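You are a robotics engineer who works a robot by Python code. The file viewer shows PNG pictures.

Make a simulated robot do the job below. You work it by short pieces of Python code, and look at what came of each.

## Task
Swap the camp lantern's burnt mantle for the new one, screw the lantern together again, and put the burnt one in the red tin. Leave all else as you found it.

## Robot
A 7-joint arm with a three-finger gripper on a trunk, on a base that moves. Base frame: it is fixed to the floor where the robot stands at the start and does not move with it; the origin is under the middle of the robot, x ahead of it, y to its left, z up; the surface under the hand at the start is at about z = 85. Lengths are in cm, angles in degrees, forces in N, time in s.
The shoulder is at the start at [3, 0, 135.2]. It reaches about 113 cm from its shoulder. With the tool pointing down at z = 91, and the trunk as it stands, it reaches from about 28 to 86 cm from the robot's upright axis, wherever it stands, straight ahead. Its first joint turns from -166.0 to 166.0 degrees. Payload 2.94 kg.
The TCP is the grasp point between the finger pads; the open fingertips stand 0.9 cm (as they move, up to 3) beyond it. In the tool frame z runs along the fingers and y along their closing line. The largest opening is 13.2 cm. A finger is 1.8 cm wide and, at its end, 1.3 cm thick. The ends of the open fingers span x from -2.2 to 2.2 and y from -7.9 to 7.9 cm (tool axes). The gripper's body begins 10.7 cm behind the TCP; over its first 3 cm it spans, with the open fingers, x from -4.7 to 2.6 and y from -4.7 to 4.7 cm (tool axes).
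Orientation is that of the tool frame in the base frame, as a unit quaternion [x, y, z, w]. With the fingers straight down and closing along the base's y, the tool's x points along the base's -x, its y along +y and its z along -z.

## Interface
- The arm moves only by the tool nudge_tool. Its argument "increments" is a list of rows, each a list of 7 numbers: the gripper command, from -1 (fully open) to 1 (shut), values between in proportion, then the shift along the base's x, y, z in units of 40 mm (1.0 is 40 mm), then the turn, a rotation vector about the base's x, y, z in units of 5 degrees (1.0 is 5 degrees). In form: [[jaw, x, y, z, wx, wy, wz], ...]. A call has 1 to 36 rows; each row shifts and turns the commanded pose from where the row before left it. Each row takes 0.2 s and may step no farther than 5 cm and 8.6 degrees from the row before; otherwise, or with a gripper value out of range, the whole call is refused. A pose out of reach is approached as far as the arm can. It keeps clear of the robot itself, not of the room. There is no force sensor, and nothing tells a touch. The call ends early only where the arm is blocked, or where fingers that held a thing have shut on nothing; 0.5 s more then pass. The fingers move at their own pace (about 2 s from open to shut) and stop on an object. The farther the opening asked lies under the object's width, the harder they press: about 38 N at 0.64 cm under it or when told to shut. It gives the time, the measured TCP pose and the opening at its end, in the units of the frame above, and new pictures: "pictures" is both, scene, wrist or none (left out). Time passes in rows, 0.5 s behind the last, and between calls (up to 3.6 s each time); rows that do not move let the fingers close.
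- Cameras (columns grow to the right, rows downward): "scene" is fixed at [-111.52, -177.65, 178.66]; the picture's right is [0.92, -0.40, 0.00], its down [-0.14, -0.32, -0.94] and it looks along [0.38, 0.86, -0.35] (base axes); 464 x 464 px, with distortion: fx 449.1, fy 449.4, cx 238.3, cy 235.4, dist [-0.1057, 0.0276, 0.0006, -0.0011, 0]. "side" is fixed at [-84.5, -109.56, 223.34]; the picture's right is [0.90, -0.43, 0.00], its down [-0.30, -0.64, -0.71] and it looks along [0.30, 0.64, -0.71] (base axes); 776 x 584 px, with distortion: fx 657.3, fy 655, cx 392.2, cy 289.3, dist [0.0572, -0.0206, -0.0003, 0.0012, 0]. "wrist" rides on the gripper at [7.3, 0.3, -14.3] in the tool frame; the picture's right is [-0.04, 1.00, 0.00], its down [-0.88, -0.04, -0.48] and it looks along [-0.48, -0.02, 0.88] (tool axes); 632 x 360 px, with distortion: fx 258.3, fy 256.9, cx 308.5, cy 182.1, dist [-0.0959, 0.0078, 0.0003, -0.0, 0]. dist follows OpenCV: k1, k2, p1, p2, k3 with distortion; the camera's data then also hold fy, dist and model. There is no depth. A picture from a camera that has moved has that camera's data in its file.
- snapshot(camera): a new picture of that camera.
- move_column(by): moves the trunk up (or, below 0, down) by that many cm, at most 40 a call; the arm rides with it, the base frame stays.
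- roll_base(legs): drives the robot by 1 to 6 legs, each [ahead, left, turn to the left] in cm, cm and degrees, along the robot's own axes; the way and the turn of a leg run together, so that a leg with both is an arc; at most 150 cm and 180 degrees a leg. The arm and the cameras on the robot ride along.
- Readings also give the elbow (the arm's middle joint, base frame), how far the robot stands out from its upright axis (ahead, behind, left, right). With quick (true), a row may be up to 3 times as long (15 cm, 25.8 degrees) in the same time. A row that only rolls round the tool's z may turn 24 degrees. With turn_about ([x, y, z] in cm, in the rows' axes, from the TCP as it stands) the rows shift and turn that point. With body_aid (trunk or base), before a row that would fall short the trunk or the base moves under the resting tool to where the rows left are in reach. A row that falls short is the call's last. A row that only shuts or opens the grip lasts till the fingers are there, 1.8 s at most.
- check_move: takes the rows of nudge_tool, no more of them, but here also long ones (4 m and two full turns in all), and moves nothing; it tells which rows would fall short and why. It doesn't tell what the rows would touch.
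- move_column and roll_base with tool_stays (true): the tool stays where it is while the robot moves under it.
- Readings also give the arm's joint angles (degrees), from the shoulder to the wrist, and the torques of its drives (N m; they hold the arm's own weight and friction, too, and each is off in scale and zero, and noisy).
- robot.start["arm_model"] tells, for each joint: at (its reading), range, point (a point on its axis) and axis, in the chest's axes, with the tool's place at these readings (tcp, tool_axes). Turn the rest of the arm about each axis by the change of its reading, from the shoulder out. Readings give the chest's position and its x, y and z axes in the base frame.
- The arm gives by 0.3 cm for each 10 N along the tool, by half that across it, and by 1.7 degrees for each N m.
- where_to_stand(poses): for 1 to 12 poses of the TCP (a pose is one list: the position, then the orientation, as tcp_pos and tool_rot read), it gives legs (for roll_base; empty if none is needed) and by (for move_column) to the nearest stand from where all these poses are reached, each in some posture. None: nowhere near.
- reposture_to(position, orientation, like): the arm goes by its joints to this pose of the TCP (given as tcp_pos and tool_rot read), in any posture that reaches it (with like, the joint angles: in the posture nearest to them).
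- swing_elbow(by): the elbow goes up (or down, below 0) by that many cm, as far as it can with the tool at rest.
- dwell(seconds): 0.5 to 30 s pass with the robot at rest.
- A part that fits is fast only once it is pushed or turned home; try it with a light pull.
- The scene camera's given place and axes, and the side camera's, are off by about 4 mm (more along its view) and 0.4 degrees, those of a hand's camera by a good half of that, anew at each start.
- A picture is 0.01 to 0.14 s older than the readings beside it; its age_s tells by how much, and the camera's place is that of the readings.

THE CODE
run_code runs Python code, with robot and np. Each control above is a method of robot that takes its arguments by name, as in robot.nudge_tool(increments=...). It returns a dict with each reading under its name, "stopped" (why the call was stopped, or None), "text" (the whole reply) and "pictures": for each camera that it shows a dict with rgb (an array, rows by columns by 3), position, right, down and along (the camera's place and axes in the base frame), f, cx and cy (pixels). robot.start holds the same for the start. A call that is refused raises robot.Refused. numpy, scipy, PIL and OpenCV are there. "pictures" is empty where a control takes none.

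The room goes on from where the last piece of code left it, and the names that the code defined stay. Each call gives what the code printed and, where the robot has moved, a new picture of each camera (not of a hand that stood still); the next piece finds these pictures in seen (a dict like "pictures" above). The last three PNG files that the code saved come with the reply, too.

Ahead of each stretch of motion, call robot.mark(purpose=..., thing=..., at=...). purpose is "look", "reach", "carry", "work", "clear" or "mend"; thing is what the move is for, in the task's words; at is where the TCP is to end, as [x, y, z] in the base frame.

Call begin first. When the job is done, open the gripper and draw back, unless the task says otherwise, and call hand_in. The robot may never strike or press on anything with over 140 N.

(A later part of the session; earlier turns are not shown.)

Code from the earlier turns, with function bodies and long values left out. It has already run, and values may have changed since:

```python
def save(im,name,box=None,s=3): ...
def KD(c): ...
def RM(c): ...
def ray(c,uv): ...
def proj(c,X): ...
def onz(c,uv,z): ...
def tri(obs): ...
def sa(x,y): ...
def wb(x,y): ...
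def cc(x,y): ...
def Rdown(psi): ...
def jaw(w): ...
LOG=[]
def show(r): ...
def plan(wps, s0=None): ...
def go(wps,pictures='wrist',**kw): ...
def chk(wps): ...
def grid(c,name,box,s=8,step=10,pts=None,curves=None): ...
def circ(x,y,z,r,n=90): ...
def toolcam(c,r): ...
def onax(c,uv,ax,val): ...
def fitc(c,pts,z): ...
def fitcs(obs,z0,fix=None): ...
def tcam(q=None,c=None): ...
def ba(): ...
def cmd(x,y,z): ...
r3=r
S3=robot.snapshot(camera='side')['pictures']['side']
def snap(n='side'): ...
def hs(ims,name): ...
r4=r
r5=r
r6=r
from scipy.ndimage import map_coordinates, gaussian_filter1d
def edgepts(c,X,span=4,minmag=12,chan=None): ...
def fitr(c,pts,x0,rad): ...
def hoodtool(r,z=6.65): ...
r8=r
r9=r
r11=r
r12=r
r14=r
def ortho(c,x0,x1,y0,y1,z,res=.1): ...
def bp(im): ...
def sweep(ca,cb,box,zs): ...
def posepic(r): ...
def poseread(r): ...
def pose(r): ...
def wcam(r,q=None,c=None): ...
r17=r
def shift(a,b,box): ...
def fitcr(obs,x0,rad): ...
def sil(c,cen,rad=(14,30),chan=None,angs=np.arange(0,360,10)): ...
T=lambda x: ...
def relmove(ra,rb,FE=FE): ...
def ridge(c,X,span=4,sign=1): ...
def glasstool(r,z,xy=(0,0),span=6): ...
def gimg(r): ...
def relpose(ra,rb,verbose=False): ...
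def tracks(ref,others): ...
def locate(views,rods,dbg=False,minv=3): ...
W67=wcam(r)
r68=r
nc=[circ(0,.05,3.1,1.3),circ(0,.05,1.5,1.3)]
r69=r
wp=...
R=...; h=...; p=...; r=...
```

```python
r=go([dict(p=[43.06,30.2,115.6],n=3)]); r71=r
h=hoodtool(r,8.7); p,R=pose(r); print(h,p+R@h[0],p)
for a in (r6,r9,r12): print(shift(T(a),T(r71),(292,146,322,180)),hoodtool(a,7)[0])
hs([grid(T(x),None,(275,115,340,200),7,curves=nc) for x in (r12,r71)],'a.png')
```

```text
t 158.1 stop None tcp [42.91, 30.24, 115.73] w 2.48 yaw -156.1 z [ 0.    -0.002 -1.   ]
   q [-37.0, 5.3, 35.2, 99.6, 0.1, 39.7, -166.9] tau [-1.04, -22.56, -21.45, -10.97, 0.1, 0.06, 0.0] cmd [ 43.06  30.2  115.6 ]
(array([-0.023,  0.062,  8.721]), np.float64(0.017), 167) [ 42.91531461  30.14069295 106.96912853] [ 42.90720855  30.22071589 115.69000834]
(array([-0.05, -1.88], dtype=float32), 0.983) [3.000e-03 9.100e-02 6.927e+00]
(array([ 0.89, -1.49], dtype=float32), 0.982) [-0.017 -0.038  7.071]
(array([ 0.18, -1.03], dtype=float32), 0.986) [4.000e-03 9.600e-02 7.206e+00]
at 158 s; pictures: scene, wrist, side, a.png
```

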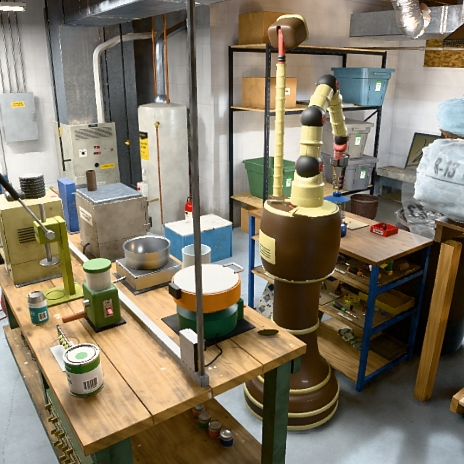

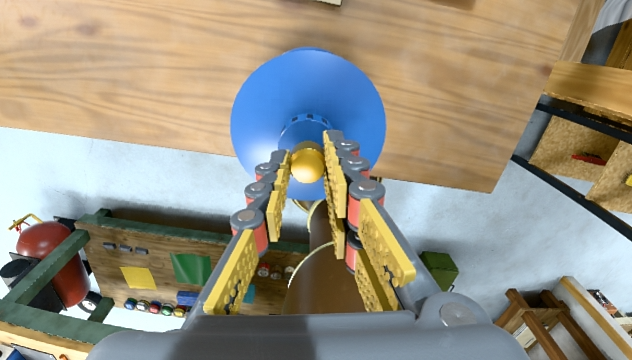

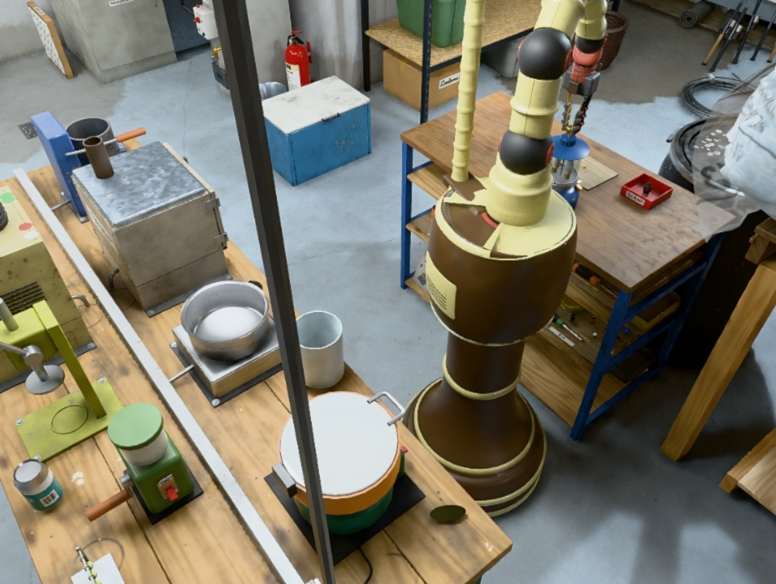

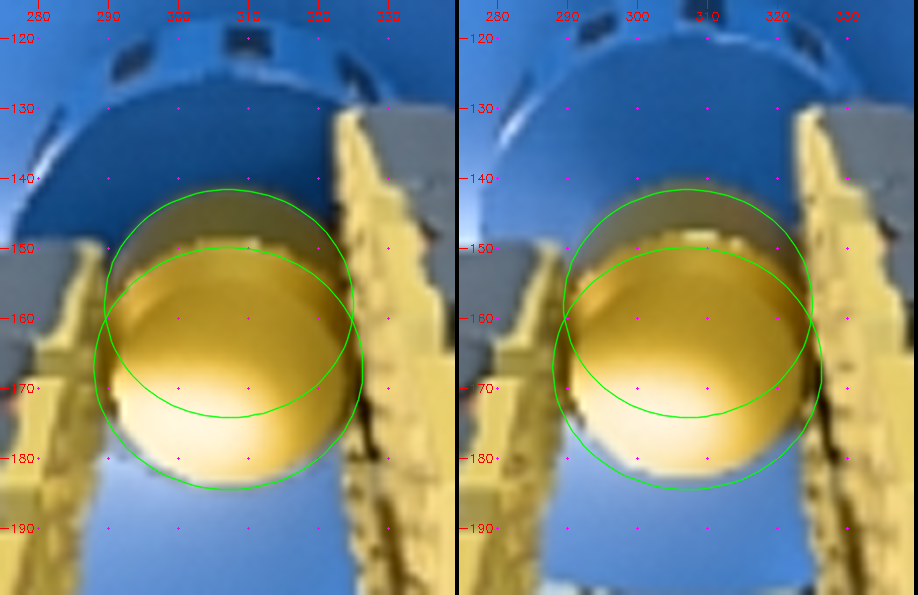

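```python
robot.mark(purpose='work',thing="lantern's top nut",at=[43.05,30.2,113.9])
r=go([dict(p=[42.96,30.19,115.25]),dict(p=[42.96,30.19,114.6],n=2)]); r72=r
h=hoodtool(r,7.7); p,R=pose(r); print(h,p+R@h[0],p,shift(T(r71),T(r),(292,146,322,180)))
if h[0][2]<7.85:
    r=go([dict(p=[42.96,30.19,113.95],n=3)]); r73=r
    h=hoodtool(r,7.2); p,R=pose(r); print(h,p+R@h[0],p,shift(T(r71),T(r),(292,146,322,180)))
hs([grid(T(x),None,(275,115,340,200),7,curves=nc) for x in (r12,r)],'a.png')
```

```text
t 158.9 stop None tcp [42.8, 30.22, 114.65] w 2.48 yaw -156.1 z [ 0.    -0.002 -1.   ]
   q [-37.1, 5.9, 35.8, 99.6, 0.0, 38.5, -166.8] tau [-1.6, -22.14, -21.22, -10.1, 0.37, -0.09, -0.26] cmd [ 42.96  30.19 114.6 ]
(array([0.055, 0.055, 7.713]), np.float64(0.016), 166) [ 42.91742019  30.18478681 106.97279714] [ 42.83966011  30.23118112 114.68565783] (array([ 0.22, -0.05], dtype=float32), 0.993)
t 159.7 stop None tcp [42.82, 30.06, 114.42] w 2.48 yaw -156.1 z [ 0.004  0.003 -1.   ]
   q [-37.0, 6.1, 36.0, 99.6, 0.1, 37.9, -167.0] tau [-1.77, -19.09, -18.71, -9.43, 0.49, 0.33, -0.24] cmd [ 42.96  30.19 113.95]
(array([0.01 , 0.061, 7.344]), np.float64(0.015), 168) [ 42.92669589  30.08754828 107.03574679] [ 42.86964761  30.12674857 114.37968074] (array([ 0.31, -0.08], dtype=float32), 0.987)
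at 160 s; pictures: scene, wrist, side, a.png
```

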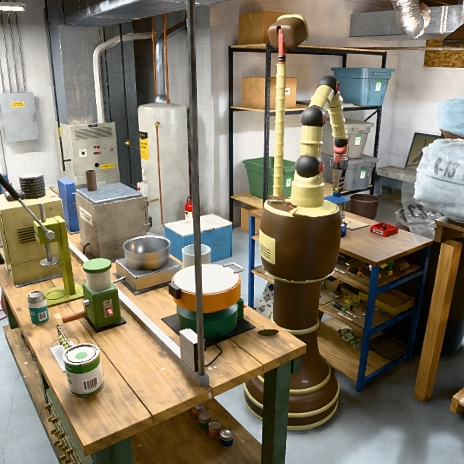

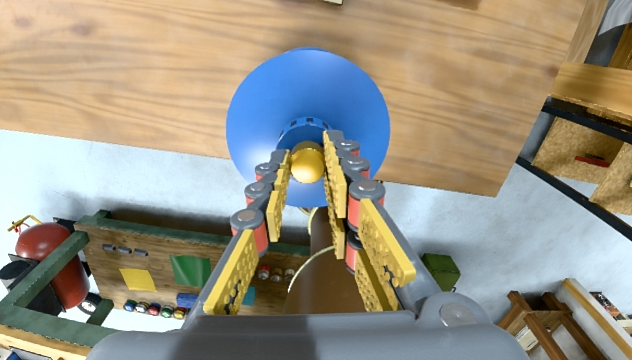

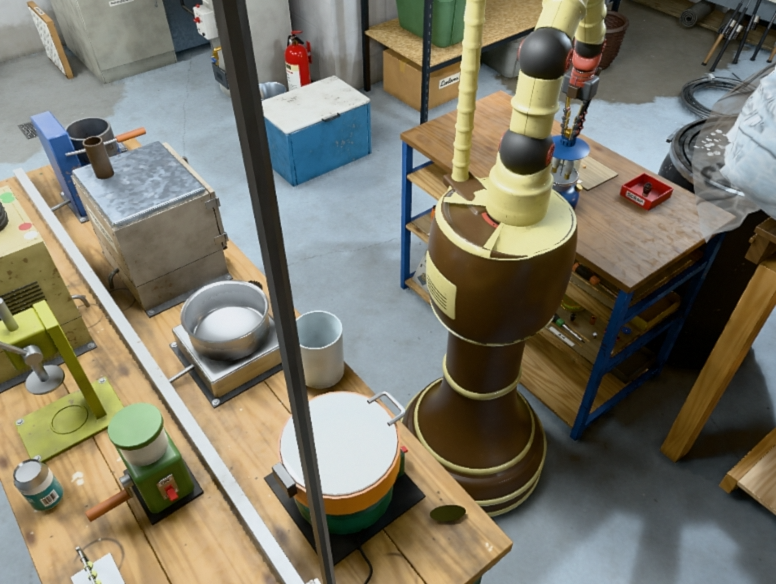

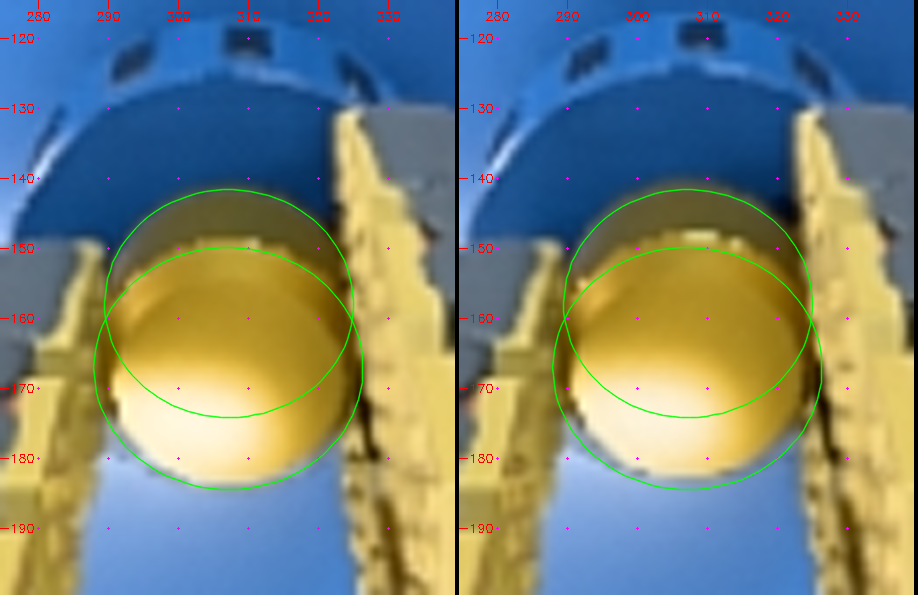

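```python
S73=snap()
r=go([dict(p=[43.05,30.2,113.98],rv=[0,0,-8]),dict(rv=[0,0,-326],a=20.5)]); r74=r
h=hoodtool(r,7.2); p,R=pose(r); print(h,p+R@h[0],p)
S74=snap()
print(shift(S73,S74,(572,180,585,193)))
hs([grid(T(x),None,(275,115,340,200),7,curves=nc) for x in (r73,r)],'a.png')
hs([grid(x,None,(540,110,610,215),6) for x in (S3,S73,S74)],'b.png')
```

```text
t 163.5 stop None tcp [42.93, 30.13, 114.32] w 2.48 yaw -130.1 z [-0.004  0.    -1.   ]
   q [-36.9, 6.6, 35.7, 99.3, 0.3, 38.3, 166.8] tau [-1.41, -20.28, -19.35, -10.34, 0.33, -0.33, -0.11] cmd [ 43.05  30.2  113.98]
(array([0.   , 0.076, 7.235]), np.float64(0.019), 164) [ 43.01782253  30.18930078 107.08804283] [ 42.98676247  30.23206762 114.32324893]
(array([-0.01,  0.01], dtype=float32), 1.0)
at 164 s; pictures: scene, wrist, side, a.png, b.png
```

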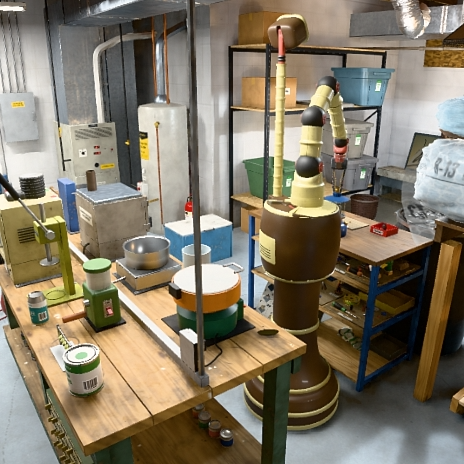

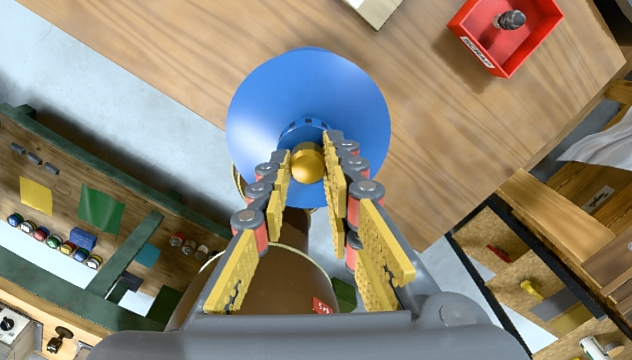

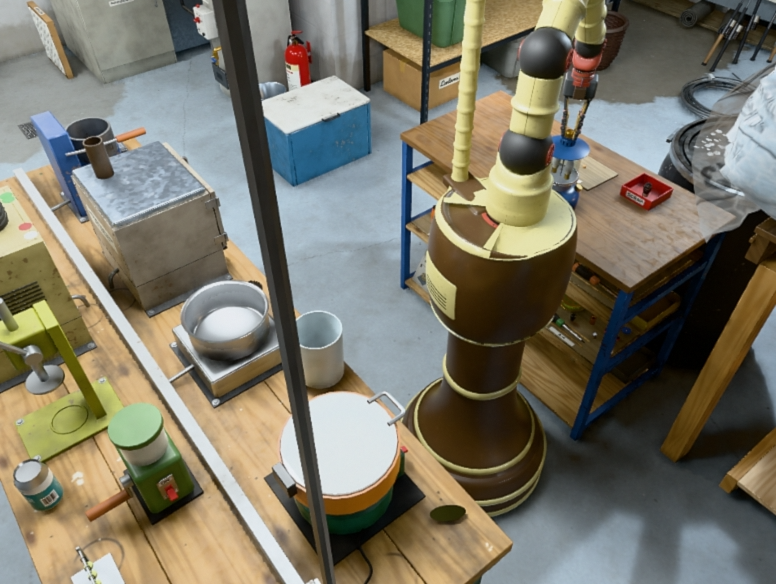

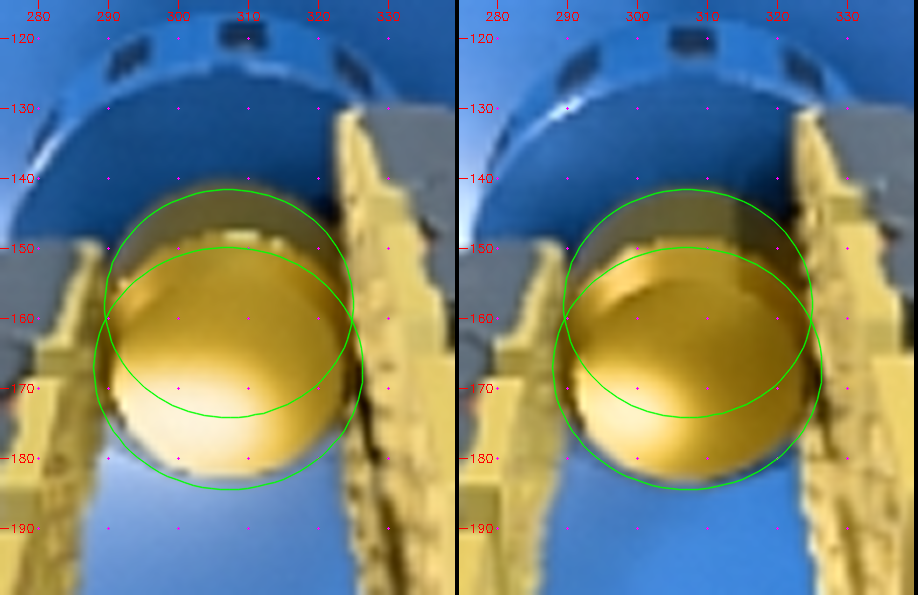

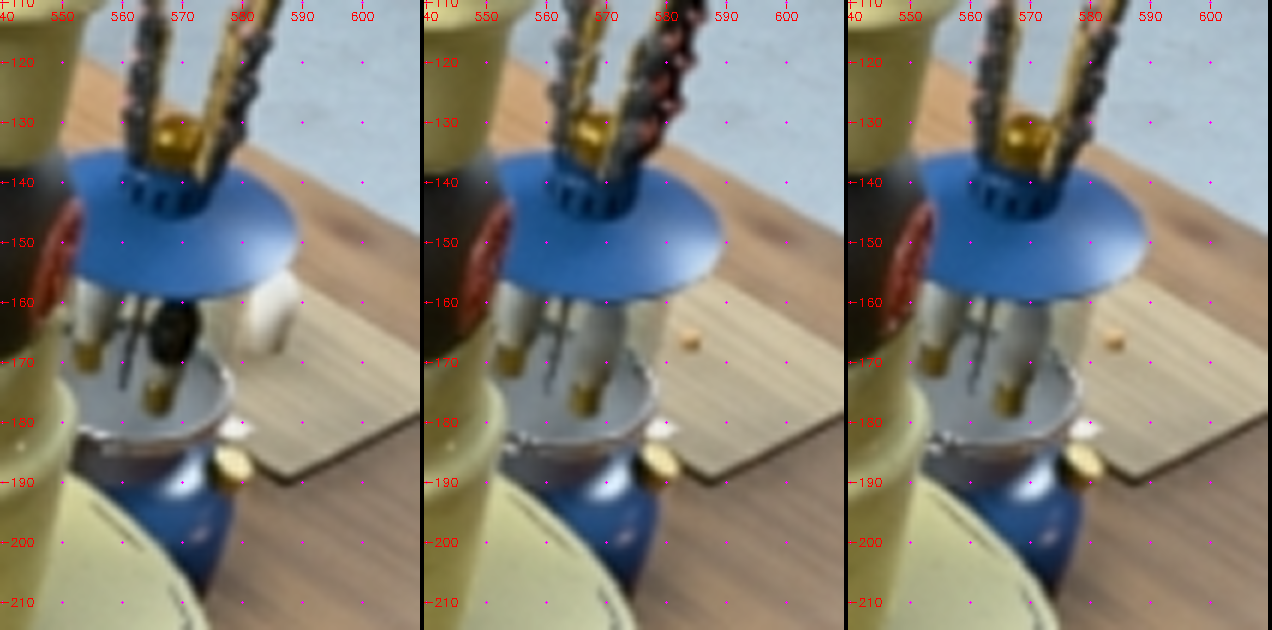

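```python
robot.mark(purpose='work',thing="lantern's top nut",at=[43.05,30.2,113.9])
r=go([dict(w=3.9),dict(p=[43.1,30.2,113.98],rv=[0,0,8]),dict(rv=[0,0,327],a=23.5)]); r75=r
print(hoodtool(r,7.0))
r=go([dict(w=1.7),dict(p=[43.08,30.2,113.76],rv=[0,0,-8]),dict(rv=[0,0,-327],a=20.5)]); r76=r
print(hoodtool(r,6.9)); S76=snap(); print(shift(S73,S76,(572,180,585,193)))
hs([grid(T(x),None,(275,115,340,200),7,curves=nc) for x in (r3,r)],'a.png')
```

```text
t 167.8 stop None tcp [42.92, 30.17, 114.22] w 3.83 yaw -154.7 z [-0.004 -0.001 -1.   ]
   q [-37.0, 6.6, 35.8, 99.4, 0.2, 38.1, -168.3] tau [-0.66, -22.61, -20.03, -10.67, -0.05, 0.23, -0.08] cmd [ 43.1   30.2  113.98]
(array([0.072, 0.01 , 7.07 ]), np.float64(0.015), 170)
t 172.7 stop None tcp [42.97, 30.03, 114.01] w 2.45 yaw -130.5 z [-0.01  -0.002 -1.   ]
   q [-36.9, 7.0, 35.7, 99.3, 0.3, 38.1, 167.1] tau [-2.45, -21.64, -20.51, -10.84, 0.2, -0.7, -0.27] cmd [ 43.08  30.2  113.76]
(array([0.059, 0.075, 6.919]), np.float64(0.018), 164)
(array([-0.02,  0.  ], dtype=float32), 1.0)
at 173 s; pictures: scene, wrist, side, a.png
```

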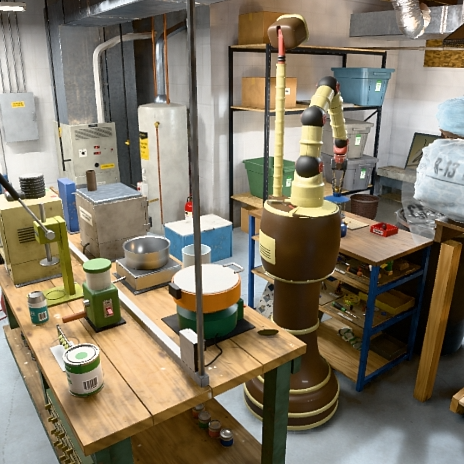

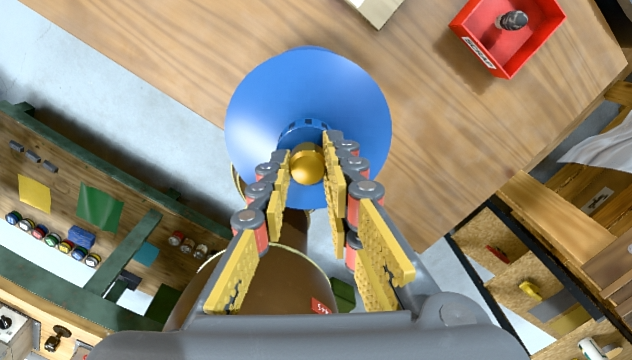

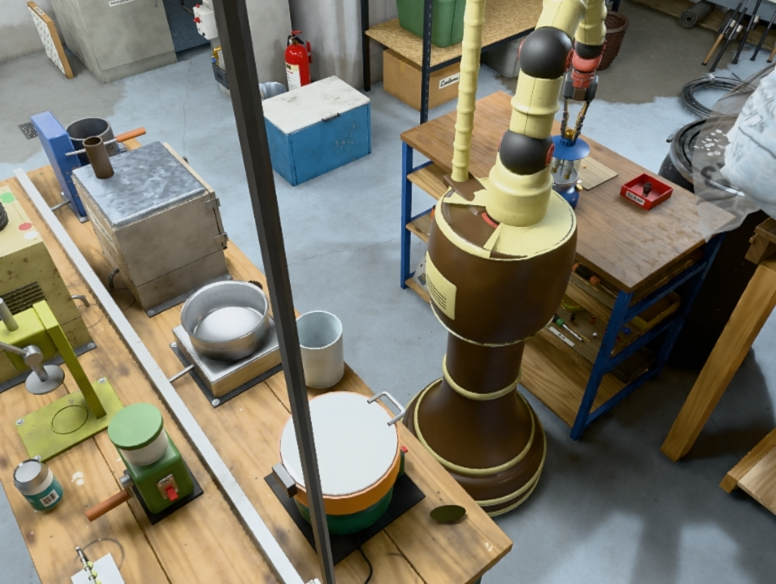

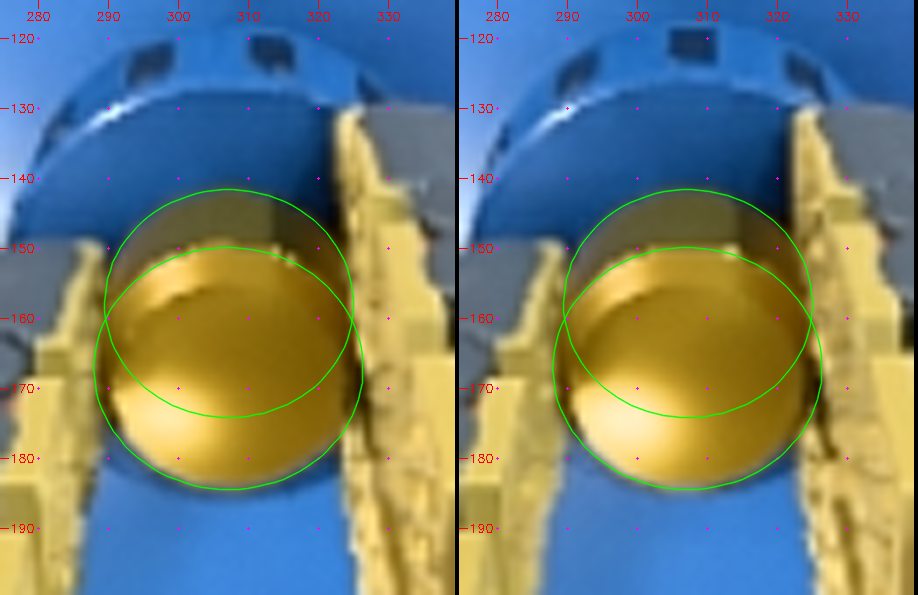

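```python
r=go([dict(w=3.9),dict(p=[43.1,30.18,113.8],rv=[0,0,8]),dict(rv=[0,0,327],a=23.5)]); r77=r
print(hoodtool(r,6.9))
def lanturn(S):
    return shift(S73,S,(572,180,585,193))[0],shift(S73,S,(562,170,571,181))[0],shift(S73,S,(551,165,558,174))[0]
r=go([dict(w=1.7),dict(p=[43.08,30.18,113.55],rv=[0,0,-8]),dict(rv=[0,0,-247],a=21)]); tot=669+255
print(tot,hoodtool(r,6.8),lanturn(snap()))
for k in range(4):
    lt=lanturn(snap())
    if abs(lt[1][0])>.3 or abs(lt[0][1])>.4: break
    r=go([dict(rv=[0,0,-20],a=10)]); tot+=20
    print(tot,hoodtool(r,6.8),lanturn(snap()))
r78=r
hs([grid(T(x),None,(275,115,340,200),7,curves=nc) for x in (r3,r)],'a.png')
hs([grid(x,None,(540,110,610,215),6) for x in (S3,S73,snap())],'b.png')
```

```text
t 177.1 stop None tcp [42.97, 30.01, 114.01] w 3.91 yaw -155.4 z [-0.003 -0.007 -1.   ]
   q [-37.0, 6.8, 35.8, 99.5, -0.1, 38.0, -167.6] tau [-1.03, -22.1, -21.65, -10.37, 0.03, 0.04, -0.32] cmd [ 43.1   30.18 113.8 ]
(array([-0.008, -0.11 ,  6.912]), np.float64(0.015), 169)
t 181.1 stop None tcp [43.02, 30.07, 113.73] w 2.45 yaw -50.0 z [-0.002 -0.004 -1.   ]
   q [-36.9, 7.0, 35.9, 99.3, -0.1, 37.8, 87.1] tau [-0.05, -21.44, -19.37, -9.42, -0.13, 0.07, -0.14] cmd [ 43.08  30.18 113.55]
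924 (array([-0.106,  0.137,  6.802]), np.float64(0.016), 173) (array([-0.02,  0.01], dtype=float32), array([0.01, 0.05], dtype=float32), array([0.17, 0.1 ], dtype=float32))
t 181.9 stop None tcp [43.01, 30.09, 113.73] w 2.45 yaw -70.0 z [-0.007 -0.003 -1.   ]
   q [-36.9, 7.0, 35.9, 99.3, 0.2, 37.9, 106.7] tau [-0.69, -20.79, -20.31, -8.96, 0.06, 0.22, -0.26] cmd [ 43.08  30.18 113.55]
944 (array([-0.124,  0.131,  6.766]), np.float64(0.022), 174) (array([-0.03, -0.01], dtype=float32), array([-0.03, -0.04], dtype=float32), array([-0.01, -0.04], dtype=float32))
t 182.6 stop None tcp [43.01, 30.11, 113.73] w 2.45 yaw -90.0 z [-0.004  0.001 -1.   ]
   q [-36.9, 6.9, 35.9, 99.3, 0.2, 37.8, 126.7] tau [-0.39, -20.17, -19.07, -9.3, 0.04, 0.44, -0.16] cmd [ 43.08  30.18 113.55]
964 (array([-0.144,  0.109,  6.775]), np.float64(0.015), 175) (array([-0.02,  0.01], dtype=float32), array([-0.03, -0.  ], dtype=float32), array([0.06, 0.02], dtype=float32))
t 183.3 stop None tcp [42.97, 29.95, 113.96] w 2.45 yaw -110.0 z [-0.001  0.002 -1.   ]
   q [-36.9, 6.9, 35.9, 99.3, 0.2, 37.7, 146.6] tau [-0.95, -20.83, -18.94, -8.56, 0.08, -0.25, -0.13] cmd [ 43.08  30.18 113.55]
984 (array([-0.178,  0.075,  6.776]), np.float64(0.017), 172) (array([-0.02,  0.  ], dtype=float32), array([-0.  , -0.05], dtype=float32), array([ 0.04, -0.02], dtype=float32))
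t 184.1 stop None tcp [42.99, 29.96, 113.96] w 2.45 yaw -129.9 z [-0.002  0.004 -1.   ]
   q [-36.8, 6.8, 36.0, 99.5, 0.3, 37.5, 166.6] tau [0.43, -20.93, -18.23, -8.38, -0.06, 0.35, -0.2] cmd [ 43.08  30.18 113.55]
1004 (array([-0.203,  0.025,  6.79 ]), np.float64(0.019), 165) (array([-0.02, -0.01], dtype=float32), array([-0.03, -0.11], dtype=float32), array([0.07, 0.03], dtype=float32))
at 184 s; pictures: scene, wrist, side, a.png, b.png
```

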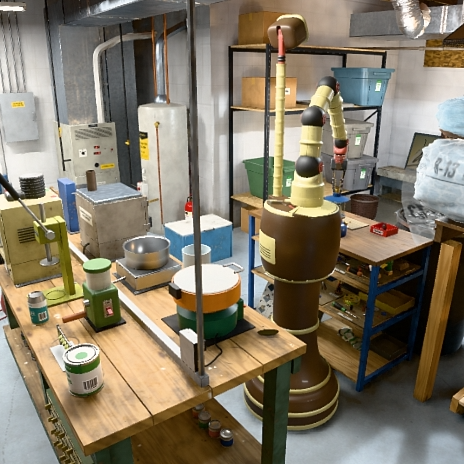

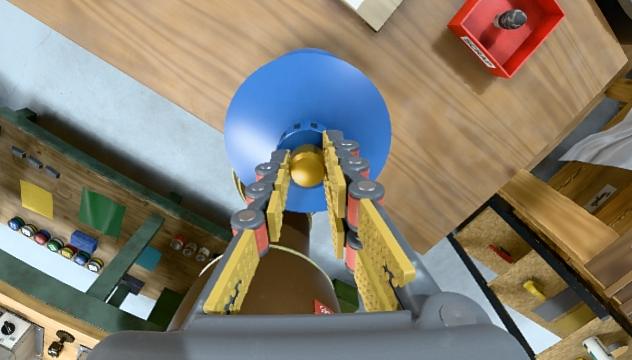

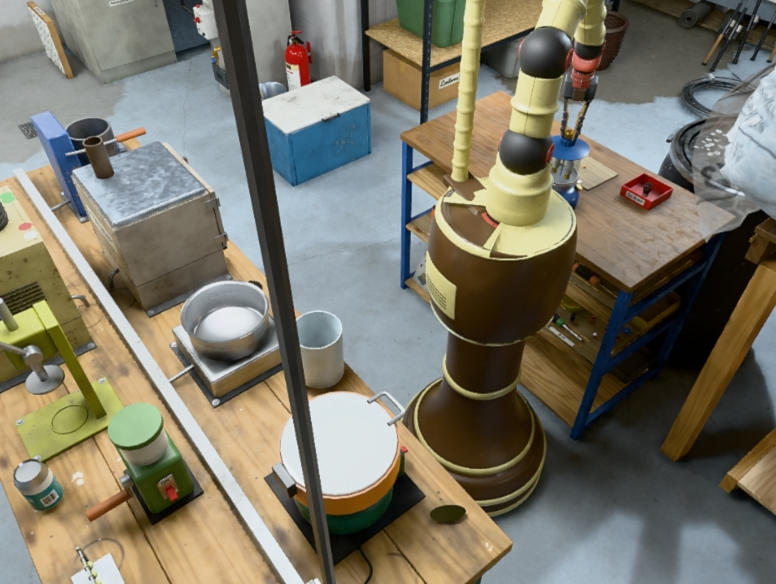

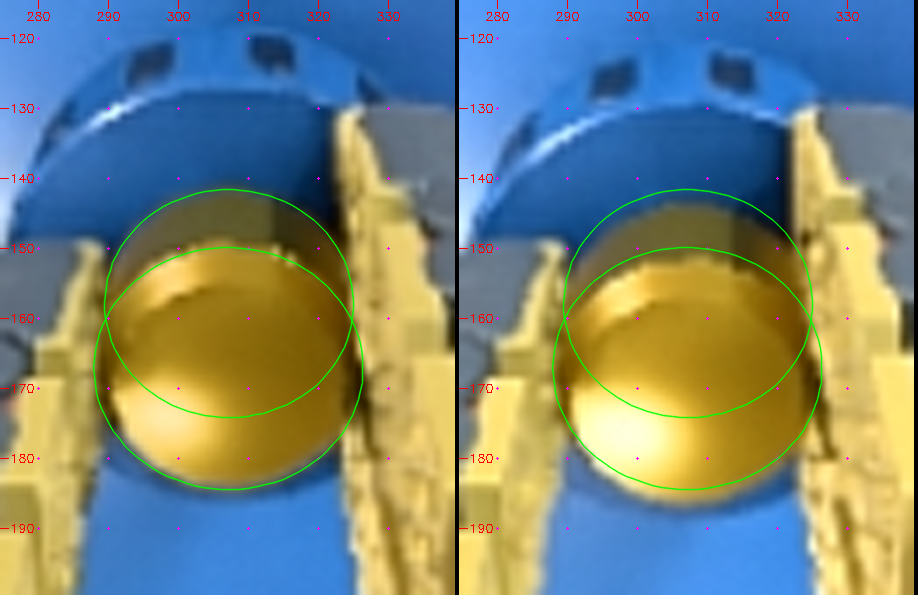

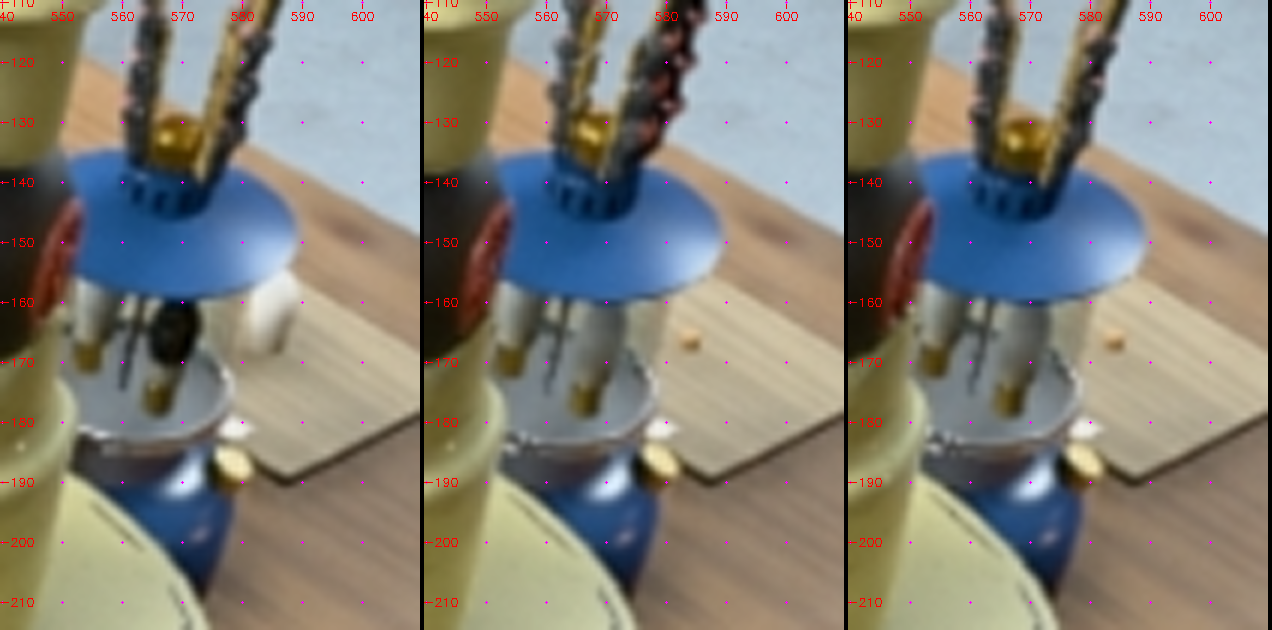

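```python
def vent(r):
    h=hoodtool(r,6.9)[0]; c=T(r); a=np.radians(np.arange(-45,36,1.))
    X=np.c_[h[0]+2.4*np.cos(a),h[1]+2.4*np.sin(a),np.full(len(a),h[2]-2.65)]
    uv=proj(c,X); v=map_coordinates(c['rgb'][...,2].astype(float),[uv[:,1],uv[:,0]],order=1); v=(v-v.mean())*np.hanning(len(v))
    ph=np.degrees(np.angle(-(v*np.exp(12j*a)).sum()))/12
    R=pose(r)[1]; yaw=np.degrees(np.arctan2(-R[0,1],R[1,1])); return round(yaw,1),round((yaw-ph)%30,1),h
for x in [r3,r4,r5,r6,r8,r9,r11,r12,r14,r73,r74,r75,r76,r77]+LOG[-5:]:
    print(vent(x),shift(T(r3),T(x),(292,140,322,154))[0],x['joint torques'][6])
hs([grid(T(x),None,(275,112,340,195),4) for x in LOG[-5:]],'a.png')
```

```text
(np.float64(-124.1), np.float64(13.1), array([0.046, 0.055, 6.826])) [0. 0.] -0.17
(np.float64(-100.2), np.float64(14.9), array([0.043, 0.078, 6.803])) [ 1.62 -0.29] -0.13
(np.float64(48.2), np.float64(14.8), array([6.000e-03, 9.300e-02, 6.859e+00])) [0.96 0.83] -0.14
(np.float64(-156.0), np.float64(16.0), array([3.000e-03, 9.100e-02, 6.924e+00])) [ 4.61 -0.32] -0.09
(np.float64(38.2), np.float64(14.7), array([-0.009, -0.009,  7.021])) [0.96 0.68] -0.18
(np.float64(-154.9), np.float64(14.5), array([-0.017, -0.038,  7.069])) [ 2.9  -0.91] -0.19
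(np.float64(38.3), np.float64(16.8), array([0.012, 0.097, 7.158])) [ 0.63 -0.1 ] -0.12
(np.float64(-154.9), np.float64(19.3), array([4.000e-03, 9.700e-02, 7.204e+00])) [ 3.85 -1.27] -0.14
Traceback (most recent call last):
  File "code73", line 9, in <module>
    print(vent(x),shift(T(r3),T(x),(292,140,322,154))[0],x['joint torques'][6])
                  ~~~~~^^^^^^^^^^^^^^^^^^^^^^^^^^^^^^
  File "code26", line 7, in shift
    cc_,M=cv2.findTransformECC(A,B,M,cv2.MOTION_TRANSLATION,(3,100,1e-6),None,3); return M[:,2].round(2),round(cc_,3)
          ~~~~~~~~~~~~~~~~~~~~^^^^^^^^^^^^^^^^^^^^^^^^^^^^^^^^^^^^^^^^^^^^^^^^^^
cv2.error: OpenCV(4.12.0) /io/opencv/modules/video/src/ecc.cpp:574: error: (-7:Iterations do not converge) NaN encountered. in function 'findTransformECC'
at 184 s; pictures: none, as the robot has not moved
```

```python
for x in [r73,r74,r75,r76,r77]+LOG[-5:]:
    print(vent(x),x['joint torques'][6])
hs([grid(T(x),None,(275,112,340,195),4) for x in LOG[-5:]],'a.png')
```

```text
(np.float64(-156.0), np.float64(18.1), array([7.000e-03, 5.900e-02, 7.342e+00])) -0.24
(np.float64(-130.1), np.float64(17.3), array([-2.00e-03,  7.60e-02,  7.23e+00])) -0.11
(np.float64(-154.8), np.float64(18.2), array([0.072, 0.011, 7.066])) -0.08
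(np.float64(-130.4), np.float64(16.8), array([0.059, 0.075, 6.919])) -0.27
(np.float64(-155.4), np.float64(24.0), array([-0.008, -0.11 ,  6.912])) -0.32
(np.float64(-50.0), np.float64(17.7), array([-0.106,  0.137,  6.801])) -0.14
(np.float64(-70.0), np.float64(15.7), array([-0.124,  0.13 ,  6.768])) -0.26
(np.float64(-90.0), np.float64(12.3), array([-0.145,  0.109,  6.776])) -0.16
(np.float64(-109.9), np.float64(10.3), array([-0.178,  0.076,  6.78 ])) -0.13
(np.float64(-130.0), np.float64(5.9), array([-0.203,  0.025,  6.793])) -0.2
at 184 s; pictures: a.png
```

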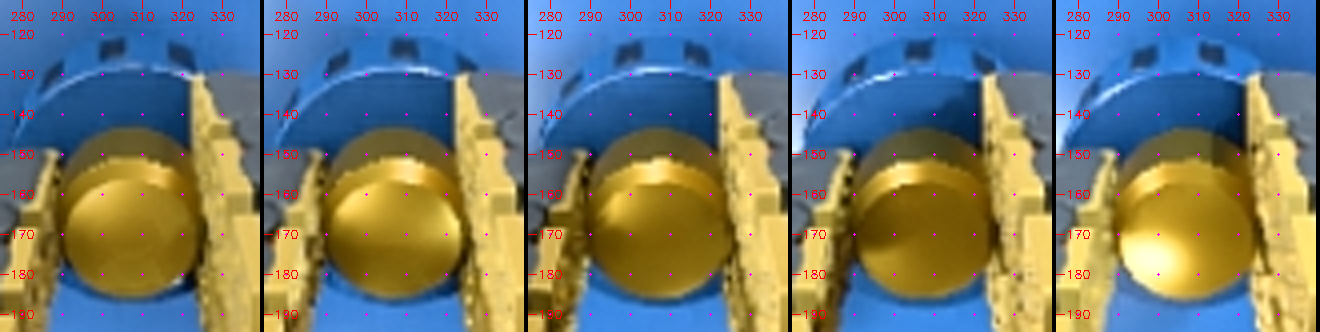

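```python
robot.mark(purpose='work',thing="lantern's top nut",at=[43.05,30.2,114.1])
r=go([dict(w=3.9),dict(p=[43.1,30.2,114.1],rv=[0,0,8]),dict(rv=[0,0,170],a=23.5)]); r79=r
print(vent(r))
r=go([dict(w=1.7),dict(p=[43.1,30.2,113.88],rv=[0,0,-8]),dict(rv=[0,0,-16],a=8)]); tot+=24
print(tot,vent(r),lanturn(snap()))
for k in range(8):
    lt=lanturn(snap())
    if abs(lt[1][0])>.25 or abs(lt[0][1])>.25 or r['joint torques'][6]>.1: break
    r=go([dict(rv=[0,0,-16],a=8)]); tot+=16
    print(tot,vent(r),lanturn(snap()))
r80=r
hs([grid(T(x),None,(275,115,340,200),7,curves=nc) for x in (r3,r)],'a.png')
hs([grid(x,None,(540,110,610,215),6) for x in (S3,S73,snap())],'b.png')
```

```text
t 187.2 stop None tcp [42.94, 30.25, 114.25] w 3.93 yaw 48.1 z [-0.005 -0.002 -1.   ]
   q [-37.0, 6.6, 35.7, 99.4, 0.1, 38.2, -11.2] tau [-1.08, -22.75, -20.81, -10.46, 0.12, 0.1, -0.11] cmd [ 43.1  30.2 114.1]
(np.float64(48.0), np.float64(6.1), array([-0.14 , -0.124,  7.092]))
t 189.2 stop None tcp [43.07, 30.15, 114.17] w 2.47 yaw 23.8 z [ 0.  0. -1.]
   q [-37.0, 6.7, 35.8, 99.5, 0.0, 37.8, 13.1] tau [-3.24, -21.62, -20.17, -10.86, 0.43, -0.64, -0.17] cmd [ 43.1   30.2  113.88]
1028 (np.float64(23.8), np.float64(5.1), array([-0.136, -0.024,  7.088])) (array([-0.03,  0.  ], dtype=float32), array([-0.  , -0.07], dtype=float32), array([ 0.11, -0.  ], dtype=float32))
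t 190.0 stop None tcp [43.06, 30.16, 114.16] w 2.47 yaw 8.1 z [-0.     0.002 -1.   ]
   q [-37.0, 6.7, 35.8, 99.4, -0.1, 37.8, 29.0] tau [-1.15, -21.69, -20.5, -10.64, 0.54, -0.6, -0.26] cmd [ 43.1   30.2  113.88]
1044 (np.float64(8.1), np.float64(5.0), array([-0.157, -0.021,  7.077])) (array([-0.02,  0.01], dtype=float32), array([-0.01, -0.07], dtype=float32), array([ 0.12, -0.04], dtype=float32))
t 190.8 stop None tcp [43.05, 30.18, 114.16] w 2.47 yaw -8.0 z [-0.    -0.002 -1.   ]
   q [-37.0, 6.7, 35.8, 99.4, -0.1, 37.9, 45.1] tau [-1.74, -21.23, -20.17, -10.94, 0.38, -0.63, -0.17] cmd [ 43.1   30.2  113.88]
1060 (np.float64(-8.0), np.float64(5.6), array([-0.174, -0.019,  7.078])) (array([-0.03,  0.  ], dtype=float32), array([-0.04, -0.07], dtype=float32), array([ 0.07, -0.05], dtype=float32))
t 191.6 stop None tcp [43.05, 30.2, 114.15] w 2.47 yaw -23.9 z [ 0.  0. -1.]
   q [-37.0, 6.7, 35.8, 99.5, -0.1, 37.9, 61.0] tau [-0.94, -21.13, -19.36, -8.85, 0.52, -0.21, -0.2] cmd [ 43.1   30.2  113.88]
1076 (np.float64(-23.9), np.float64(4.7), array([-0.19 , -0.012,  7.069])) (array([-0.02, -0.  ], dtype=float32), array([-0.  , -0.05], dtype=float32), array([ 0.08, -0.05], dtype=float32))
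t 192.3 stop None tcp [43.0, 30.19, 114.08] w 2.47 yaw -39.6 z [-0.002  0.001 -1.   ]
   q [-37.0, 6.8, 35.8, 99.3, 0.0, 38.0, 76.7] tau [-0.3, -21.22, -20.13, -10.72, 0.36, -0.75, 0.0] cmd [ 43.1   30.2  113.88]
1092 (np.float64(-39.7), np.float64(4.9), array([-1.970e-01,  6.000e-03,  7.053e+00])) (array([ 0.01, -0.02], dtype=float32), array([-0.03, -0.08], dtype=float32), array([ 0.06, -0.01], dtype=float32))
t 193.0 stop None tcp [43.01, 30.15, 114.05] w 2.47 yaw -55.7 z [-0.003 -0.001 -1.   ]
   q [-37.0, 6.7, 35.8, 99.4, 0.1, 37.9, 92.6] tau [-0.89, -21.5, -19.19, -9.12, 0.16, -0.13, 0.03] cmd [ 43.1   30.2  113.88]
1108 (np.float64(-55.6), np.float64(5.1), array([-0.23 ,  0.028,  7.023])) (array([-0.03, -0.01], dtype=float32), array([-0.03, -0.13], dtype=float32), array([ 0.15, -0.01], dtype=float32))
t 193.7 stop None tcp [43.04, 30.17, 114.04] w 2.47 yaw -71.3 z [ 0.002  0.003 -1.   ]
   q [-36.9, 6.6, 35.8, 99.5, 0.2, 37.7, 108.1] tau [1.34, -20.53, -19.43, -8.74, -0.16, 0.25, 0.12] cmd [ 43.1   30.2  113.88]
1124 (np.float64(-71.3), np.float64(4.3), array([-0.272, -0.022,  6.969])) (array([-0.03, -0.  ], dtype=float32), array([-0.03, -0.03], dtype=float32), array([0.16, 0.05], dtype=float32))
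at 194 s; pictures: scene, wrist, side, a.png, b.png
```

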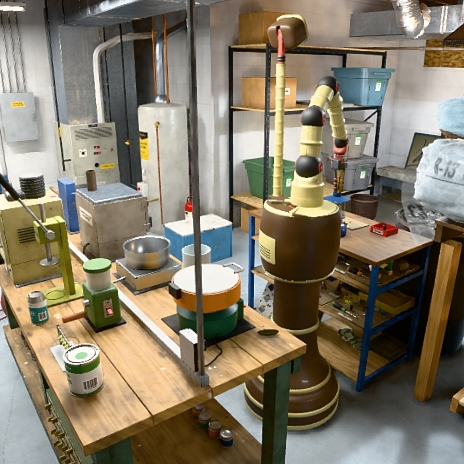

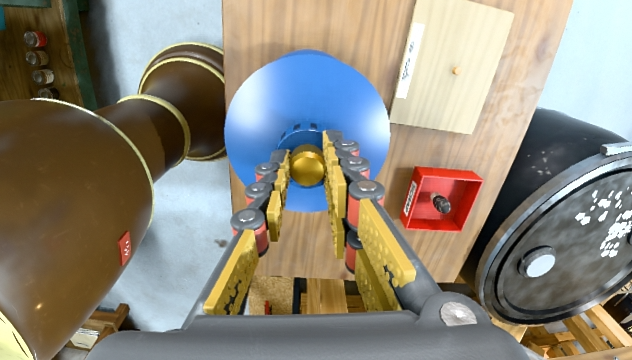

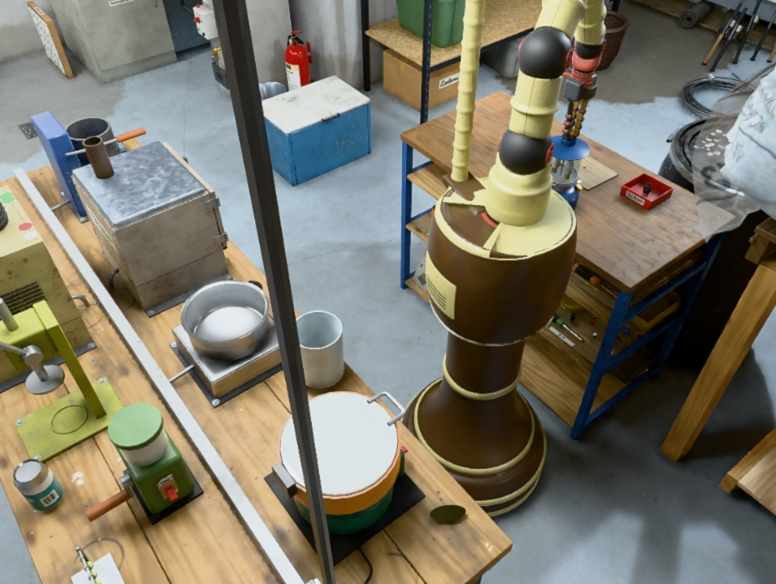

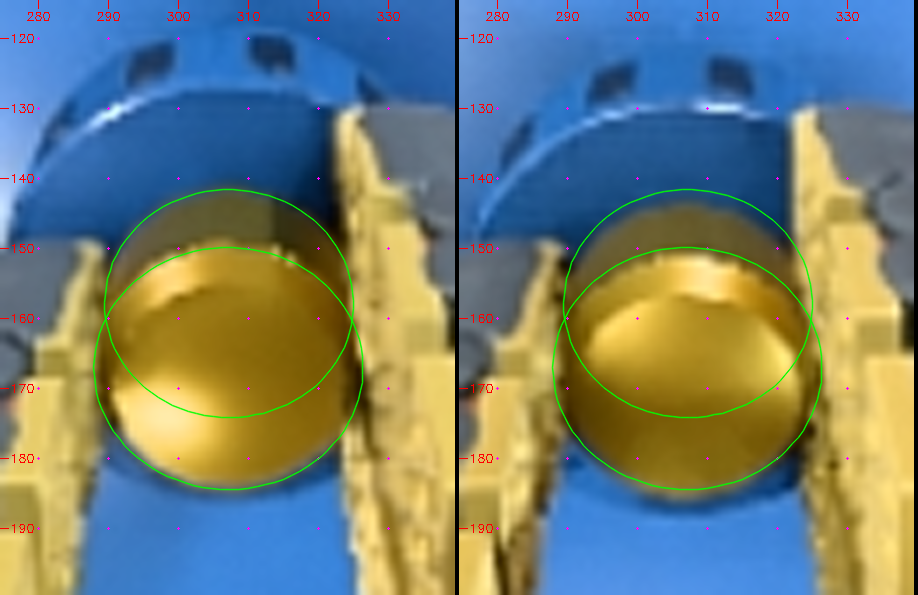

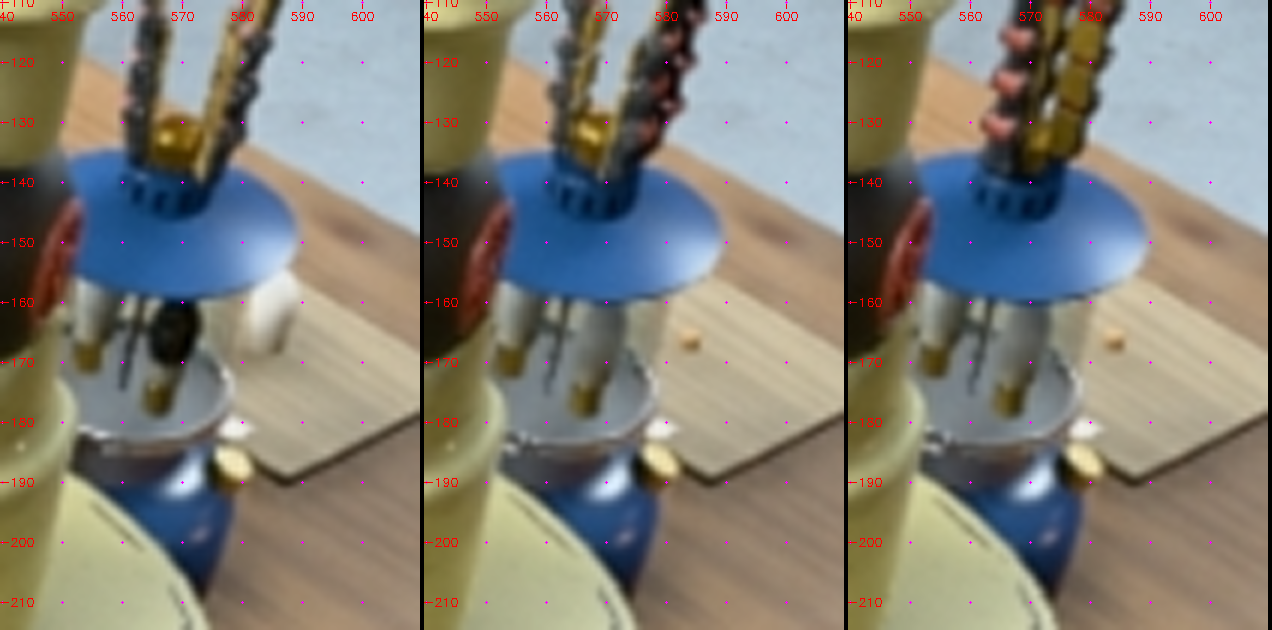

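```python
r=go([dict(rv=[0,0,-14],a=7)]); tot+=14; r81=r
print(tot,vent(r),lanturn(snap()))
r=go([dict(p=[43.1,30.2,114.15])]); r82=r
print(vent(r),lanturn(snap()))
hs([grid(T(x),None,(275,115,340,200),6,curves=nc) for x in (r3,r81,r82)],'a.png')
```

```text
t 194.5 stop None tcp [42.99, 30.15, 114.14] w 2.42 yaw -85.8 z [-0.001 -0.001 -1.   ]
   q [-36.8, 6.6, 35.8, 99.5, 0.1, 37.9, 122.6] tau [0.37, -22.69, -18.49, -8.49, 0.08, 0.54, -0.12] cmd [ 43.1   30.2  113.88]
1138 (np.float64(-85.8), np.float64(4.6), array([-0.15 ,  0.023,  6.999])) (array([0.12, 0.17], dtype=float32), array([0.03, 0.08], dtype=float32), array([ 0.21, -0.08], dtype=float32))
t 194.9 stop None tcp [42.99, 30.14, 114.14] w 2.42 yaw -86.1 z [ 0.  0. -1.]
   q [-36.9, 6.5, 35.8, 99.6, 0.1, 37.8, 122.9] tau [-0.74, -23.99, -22.36, -10.03, -0.05, 0.78, -0.21] cmd [ 43.1   30.2  114.15]
(np.float64(-86.1), np.float64(4.8), array([-0.141,  0.041,  6.993])) (array([0.1 , 0.16], dtype=float32), array([0.14, 0.14], dtype=float32), array([0.35, 0.12], dtype=float32))
at 195 s; pictures: scene, wrist, side, a.png
```

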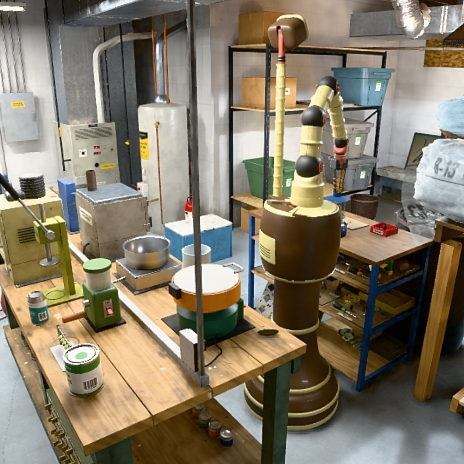

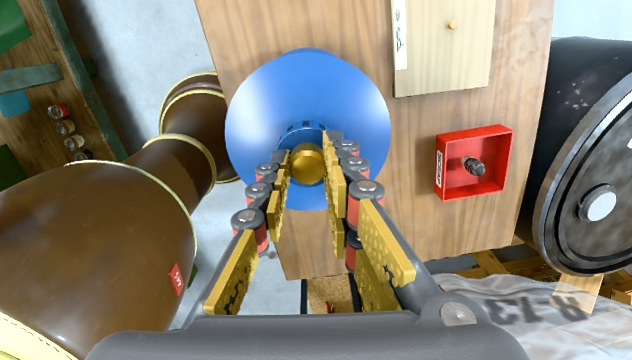

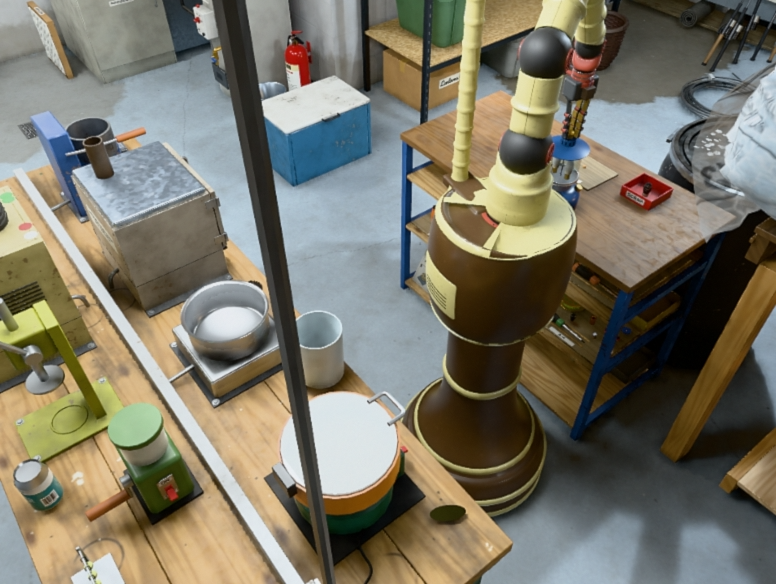

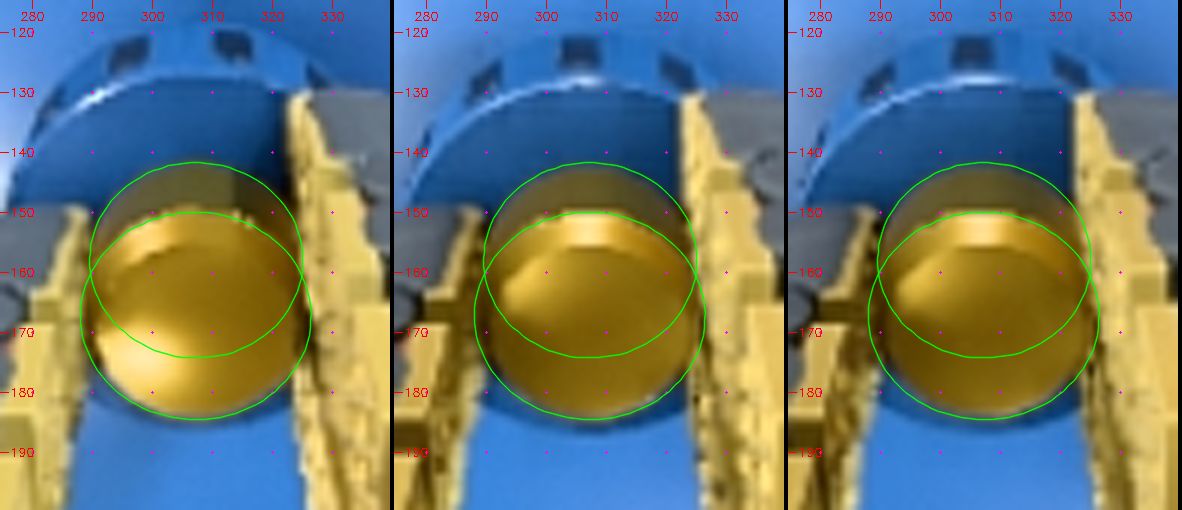

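```python
def t7(n=6):
    o=[robot.snapshot(camera='side') for _ in range(n)]
    return (np.round([x['joint torques'][6] for x in o],2) if 'joint torques' in o[0] else None),lanturn(o[-1]['pictures']['side'])
print(t7())
for k in range(4):
    r=go([dict(p=[43.1,30.2,113.95],rv=[0,0,-8],n=2)]); tot+=8
    a=t7(); print(tot,vent(r),a)
    tq=np.mean(a[0]) if a[0] is not None else r['joint torques'][6]
    if tq>.02 or abs(a[1][0][1])>.6: break
```

```text
(None, (array([0.11, 0.14], dtype=float32), array([0.16, 0.13], dtype=float32), array([0.34, 0.15], dtype=float32)))
t 195.6 stop None tcp [42.98, 30.16, 114.15] w 2.42 yaw -93.2 z [-0.01  -0.004 -1.   ]
   q [-36.9, 6.8, 35.7, 99.3, 0.1, 38.4, 130.1] tau [-0.19, -23.89, -20.19, -8.94, 0.45, 0.55, 0.09] cmd [ 43.1   30.2  113.95]
1146 (np.float64(-93.3), np.float64(5.0), array([-0.106,  0.104,  7.007])) (None, (array([0.11, 0.18], dtype=float32), array([ 0.23, -0.05], dtype=float32), array([0.3 , 0.16], dtype=float32)))
at 196 s; pictures: scene, wrist, side
```

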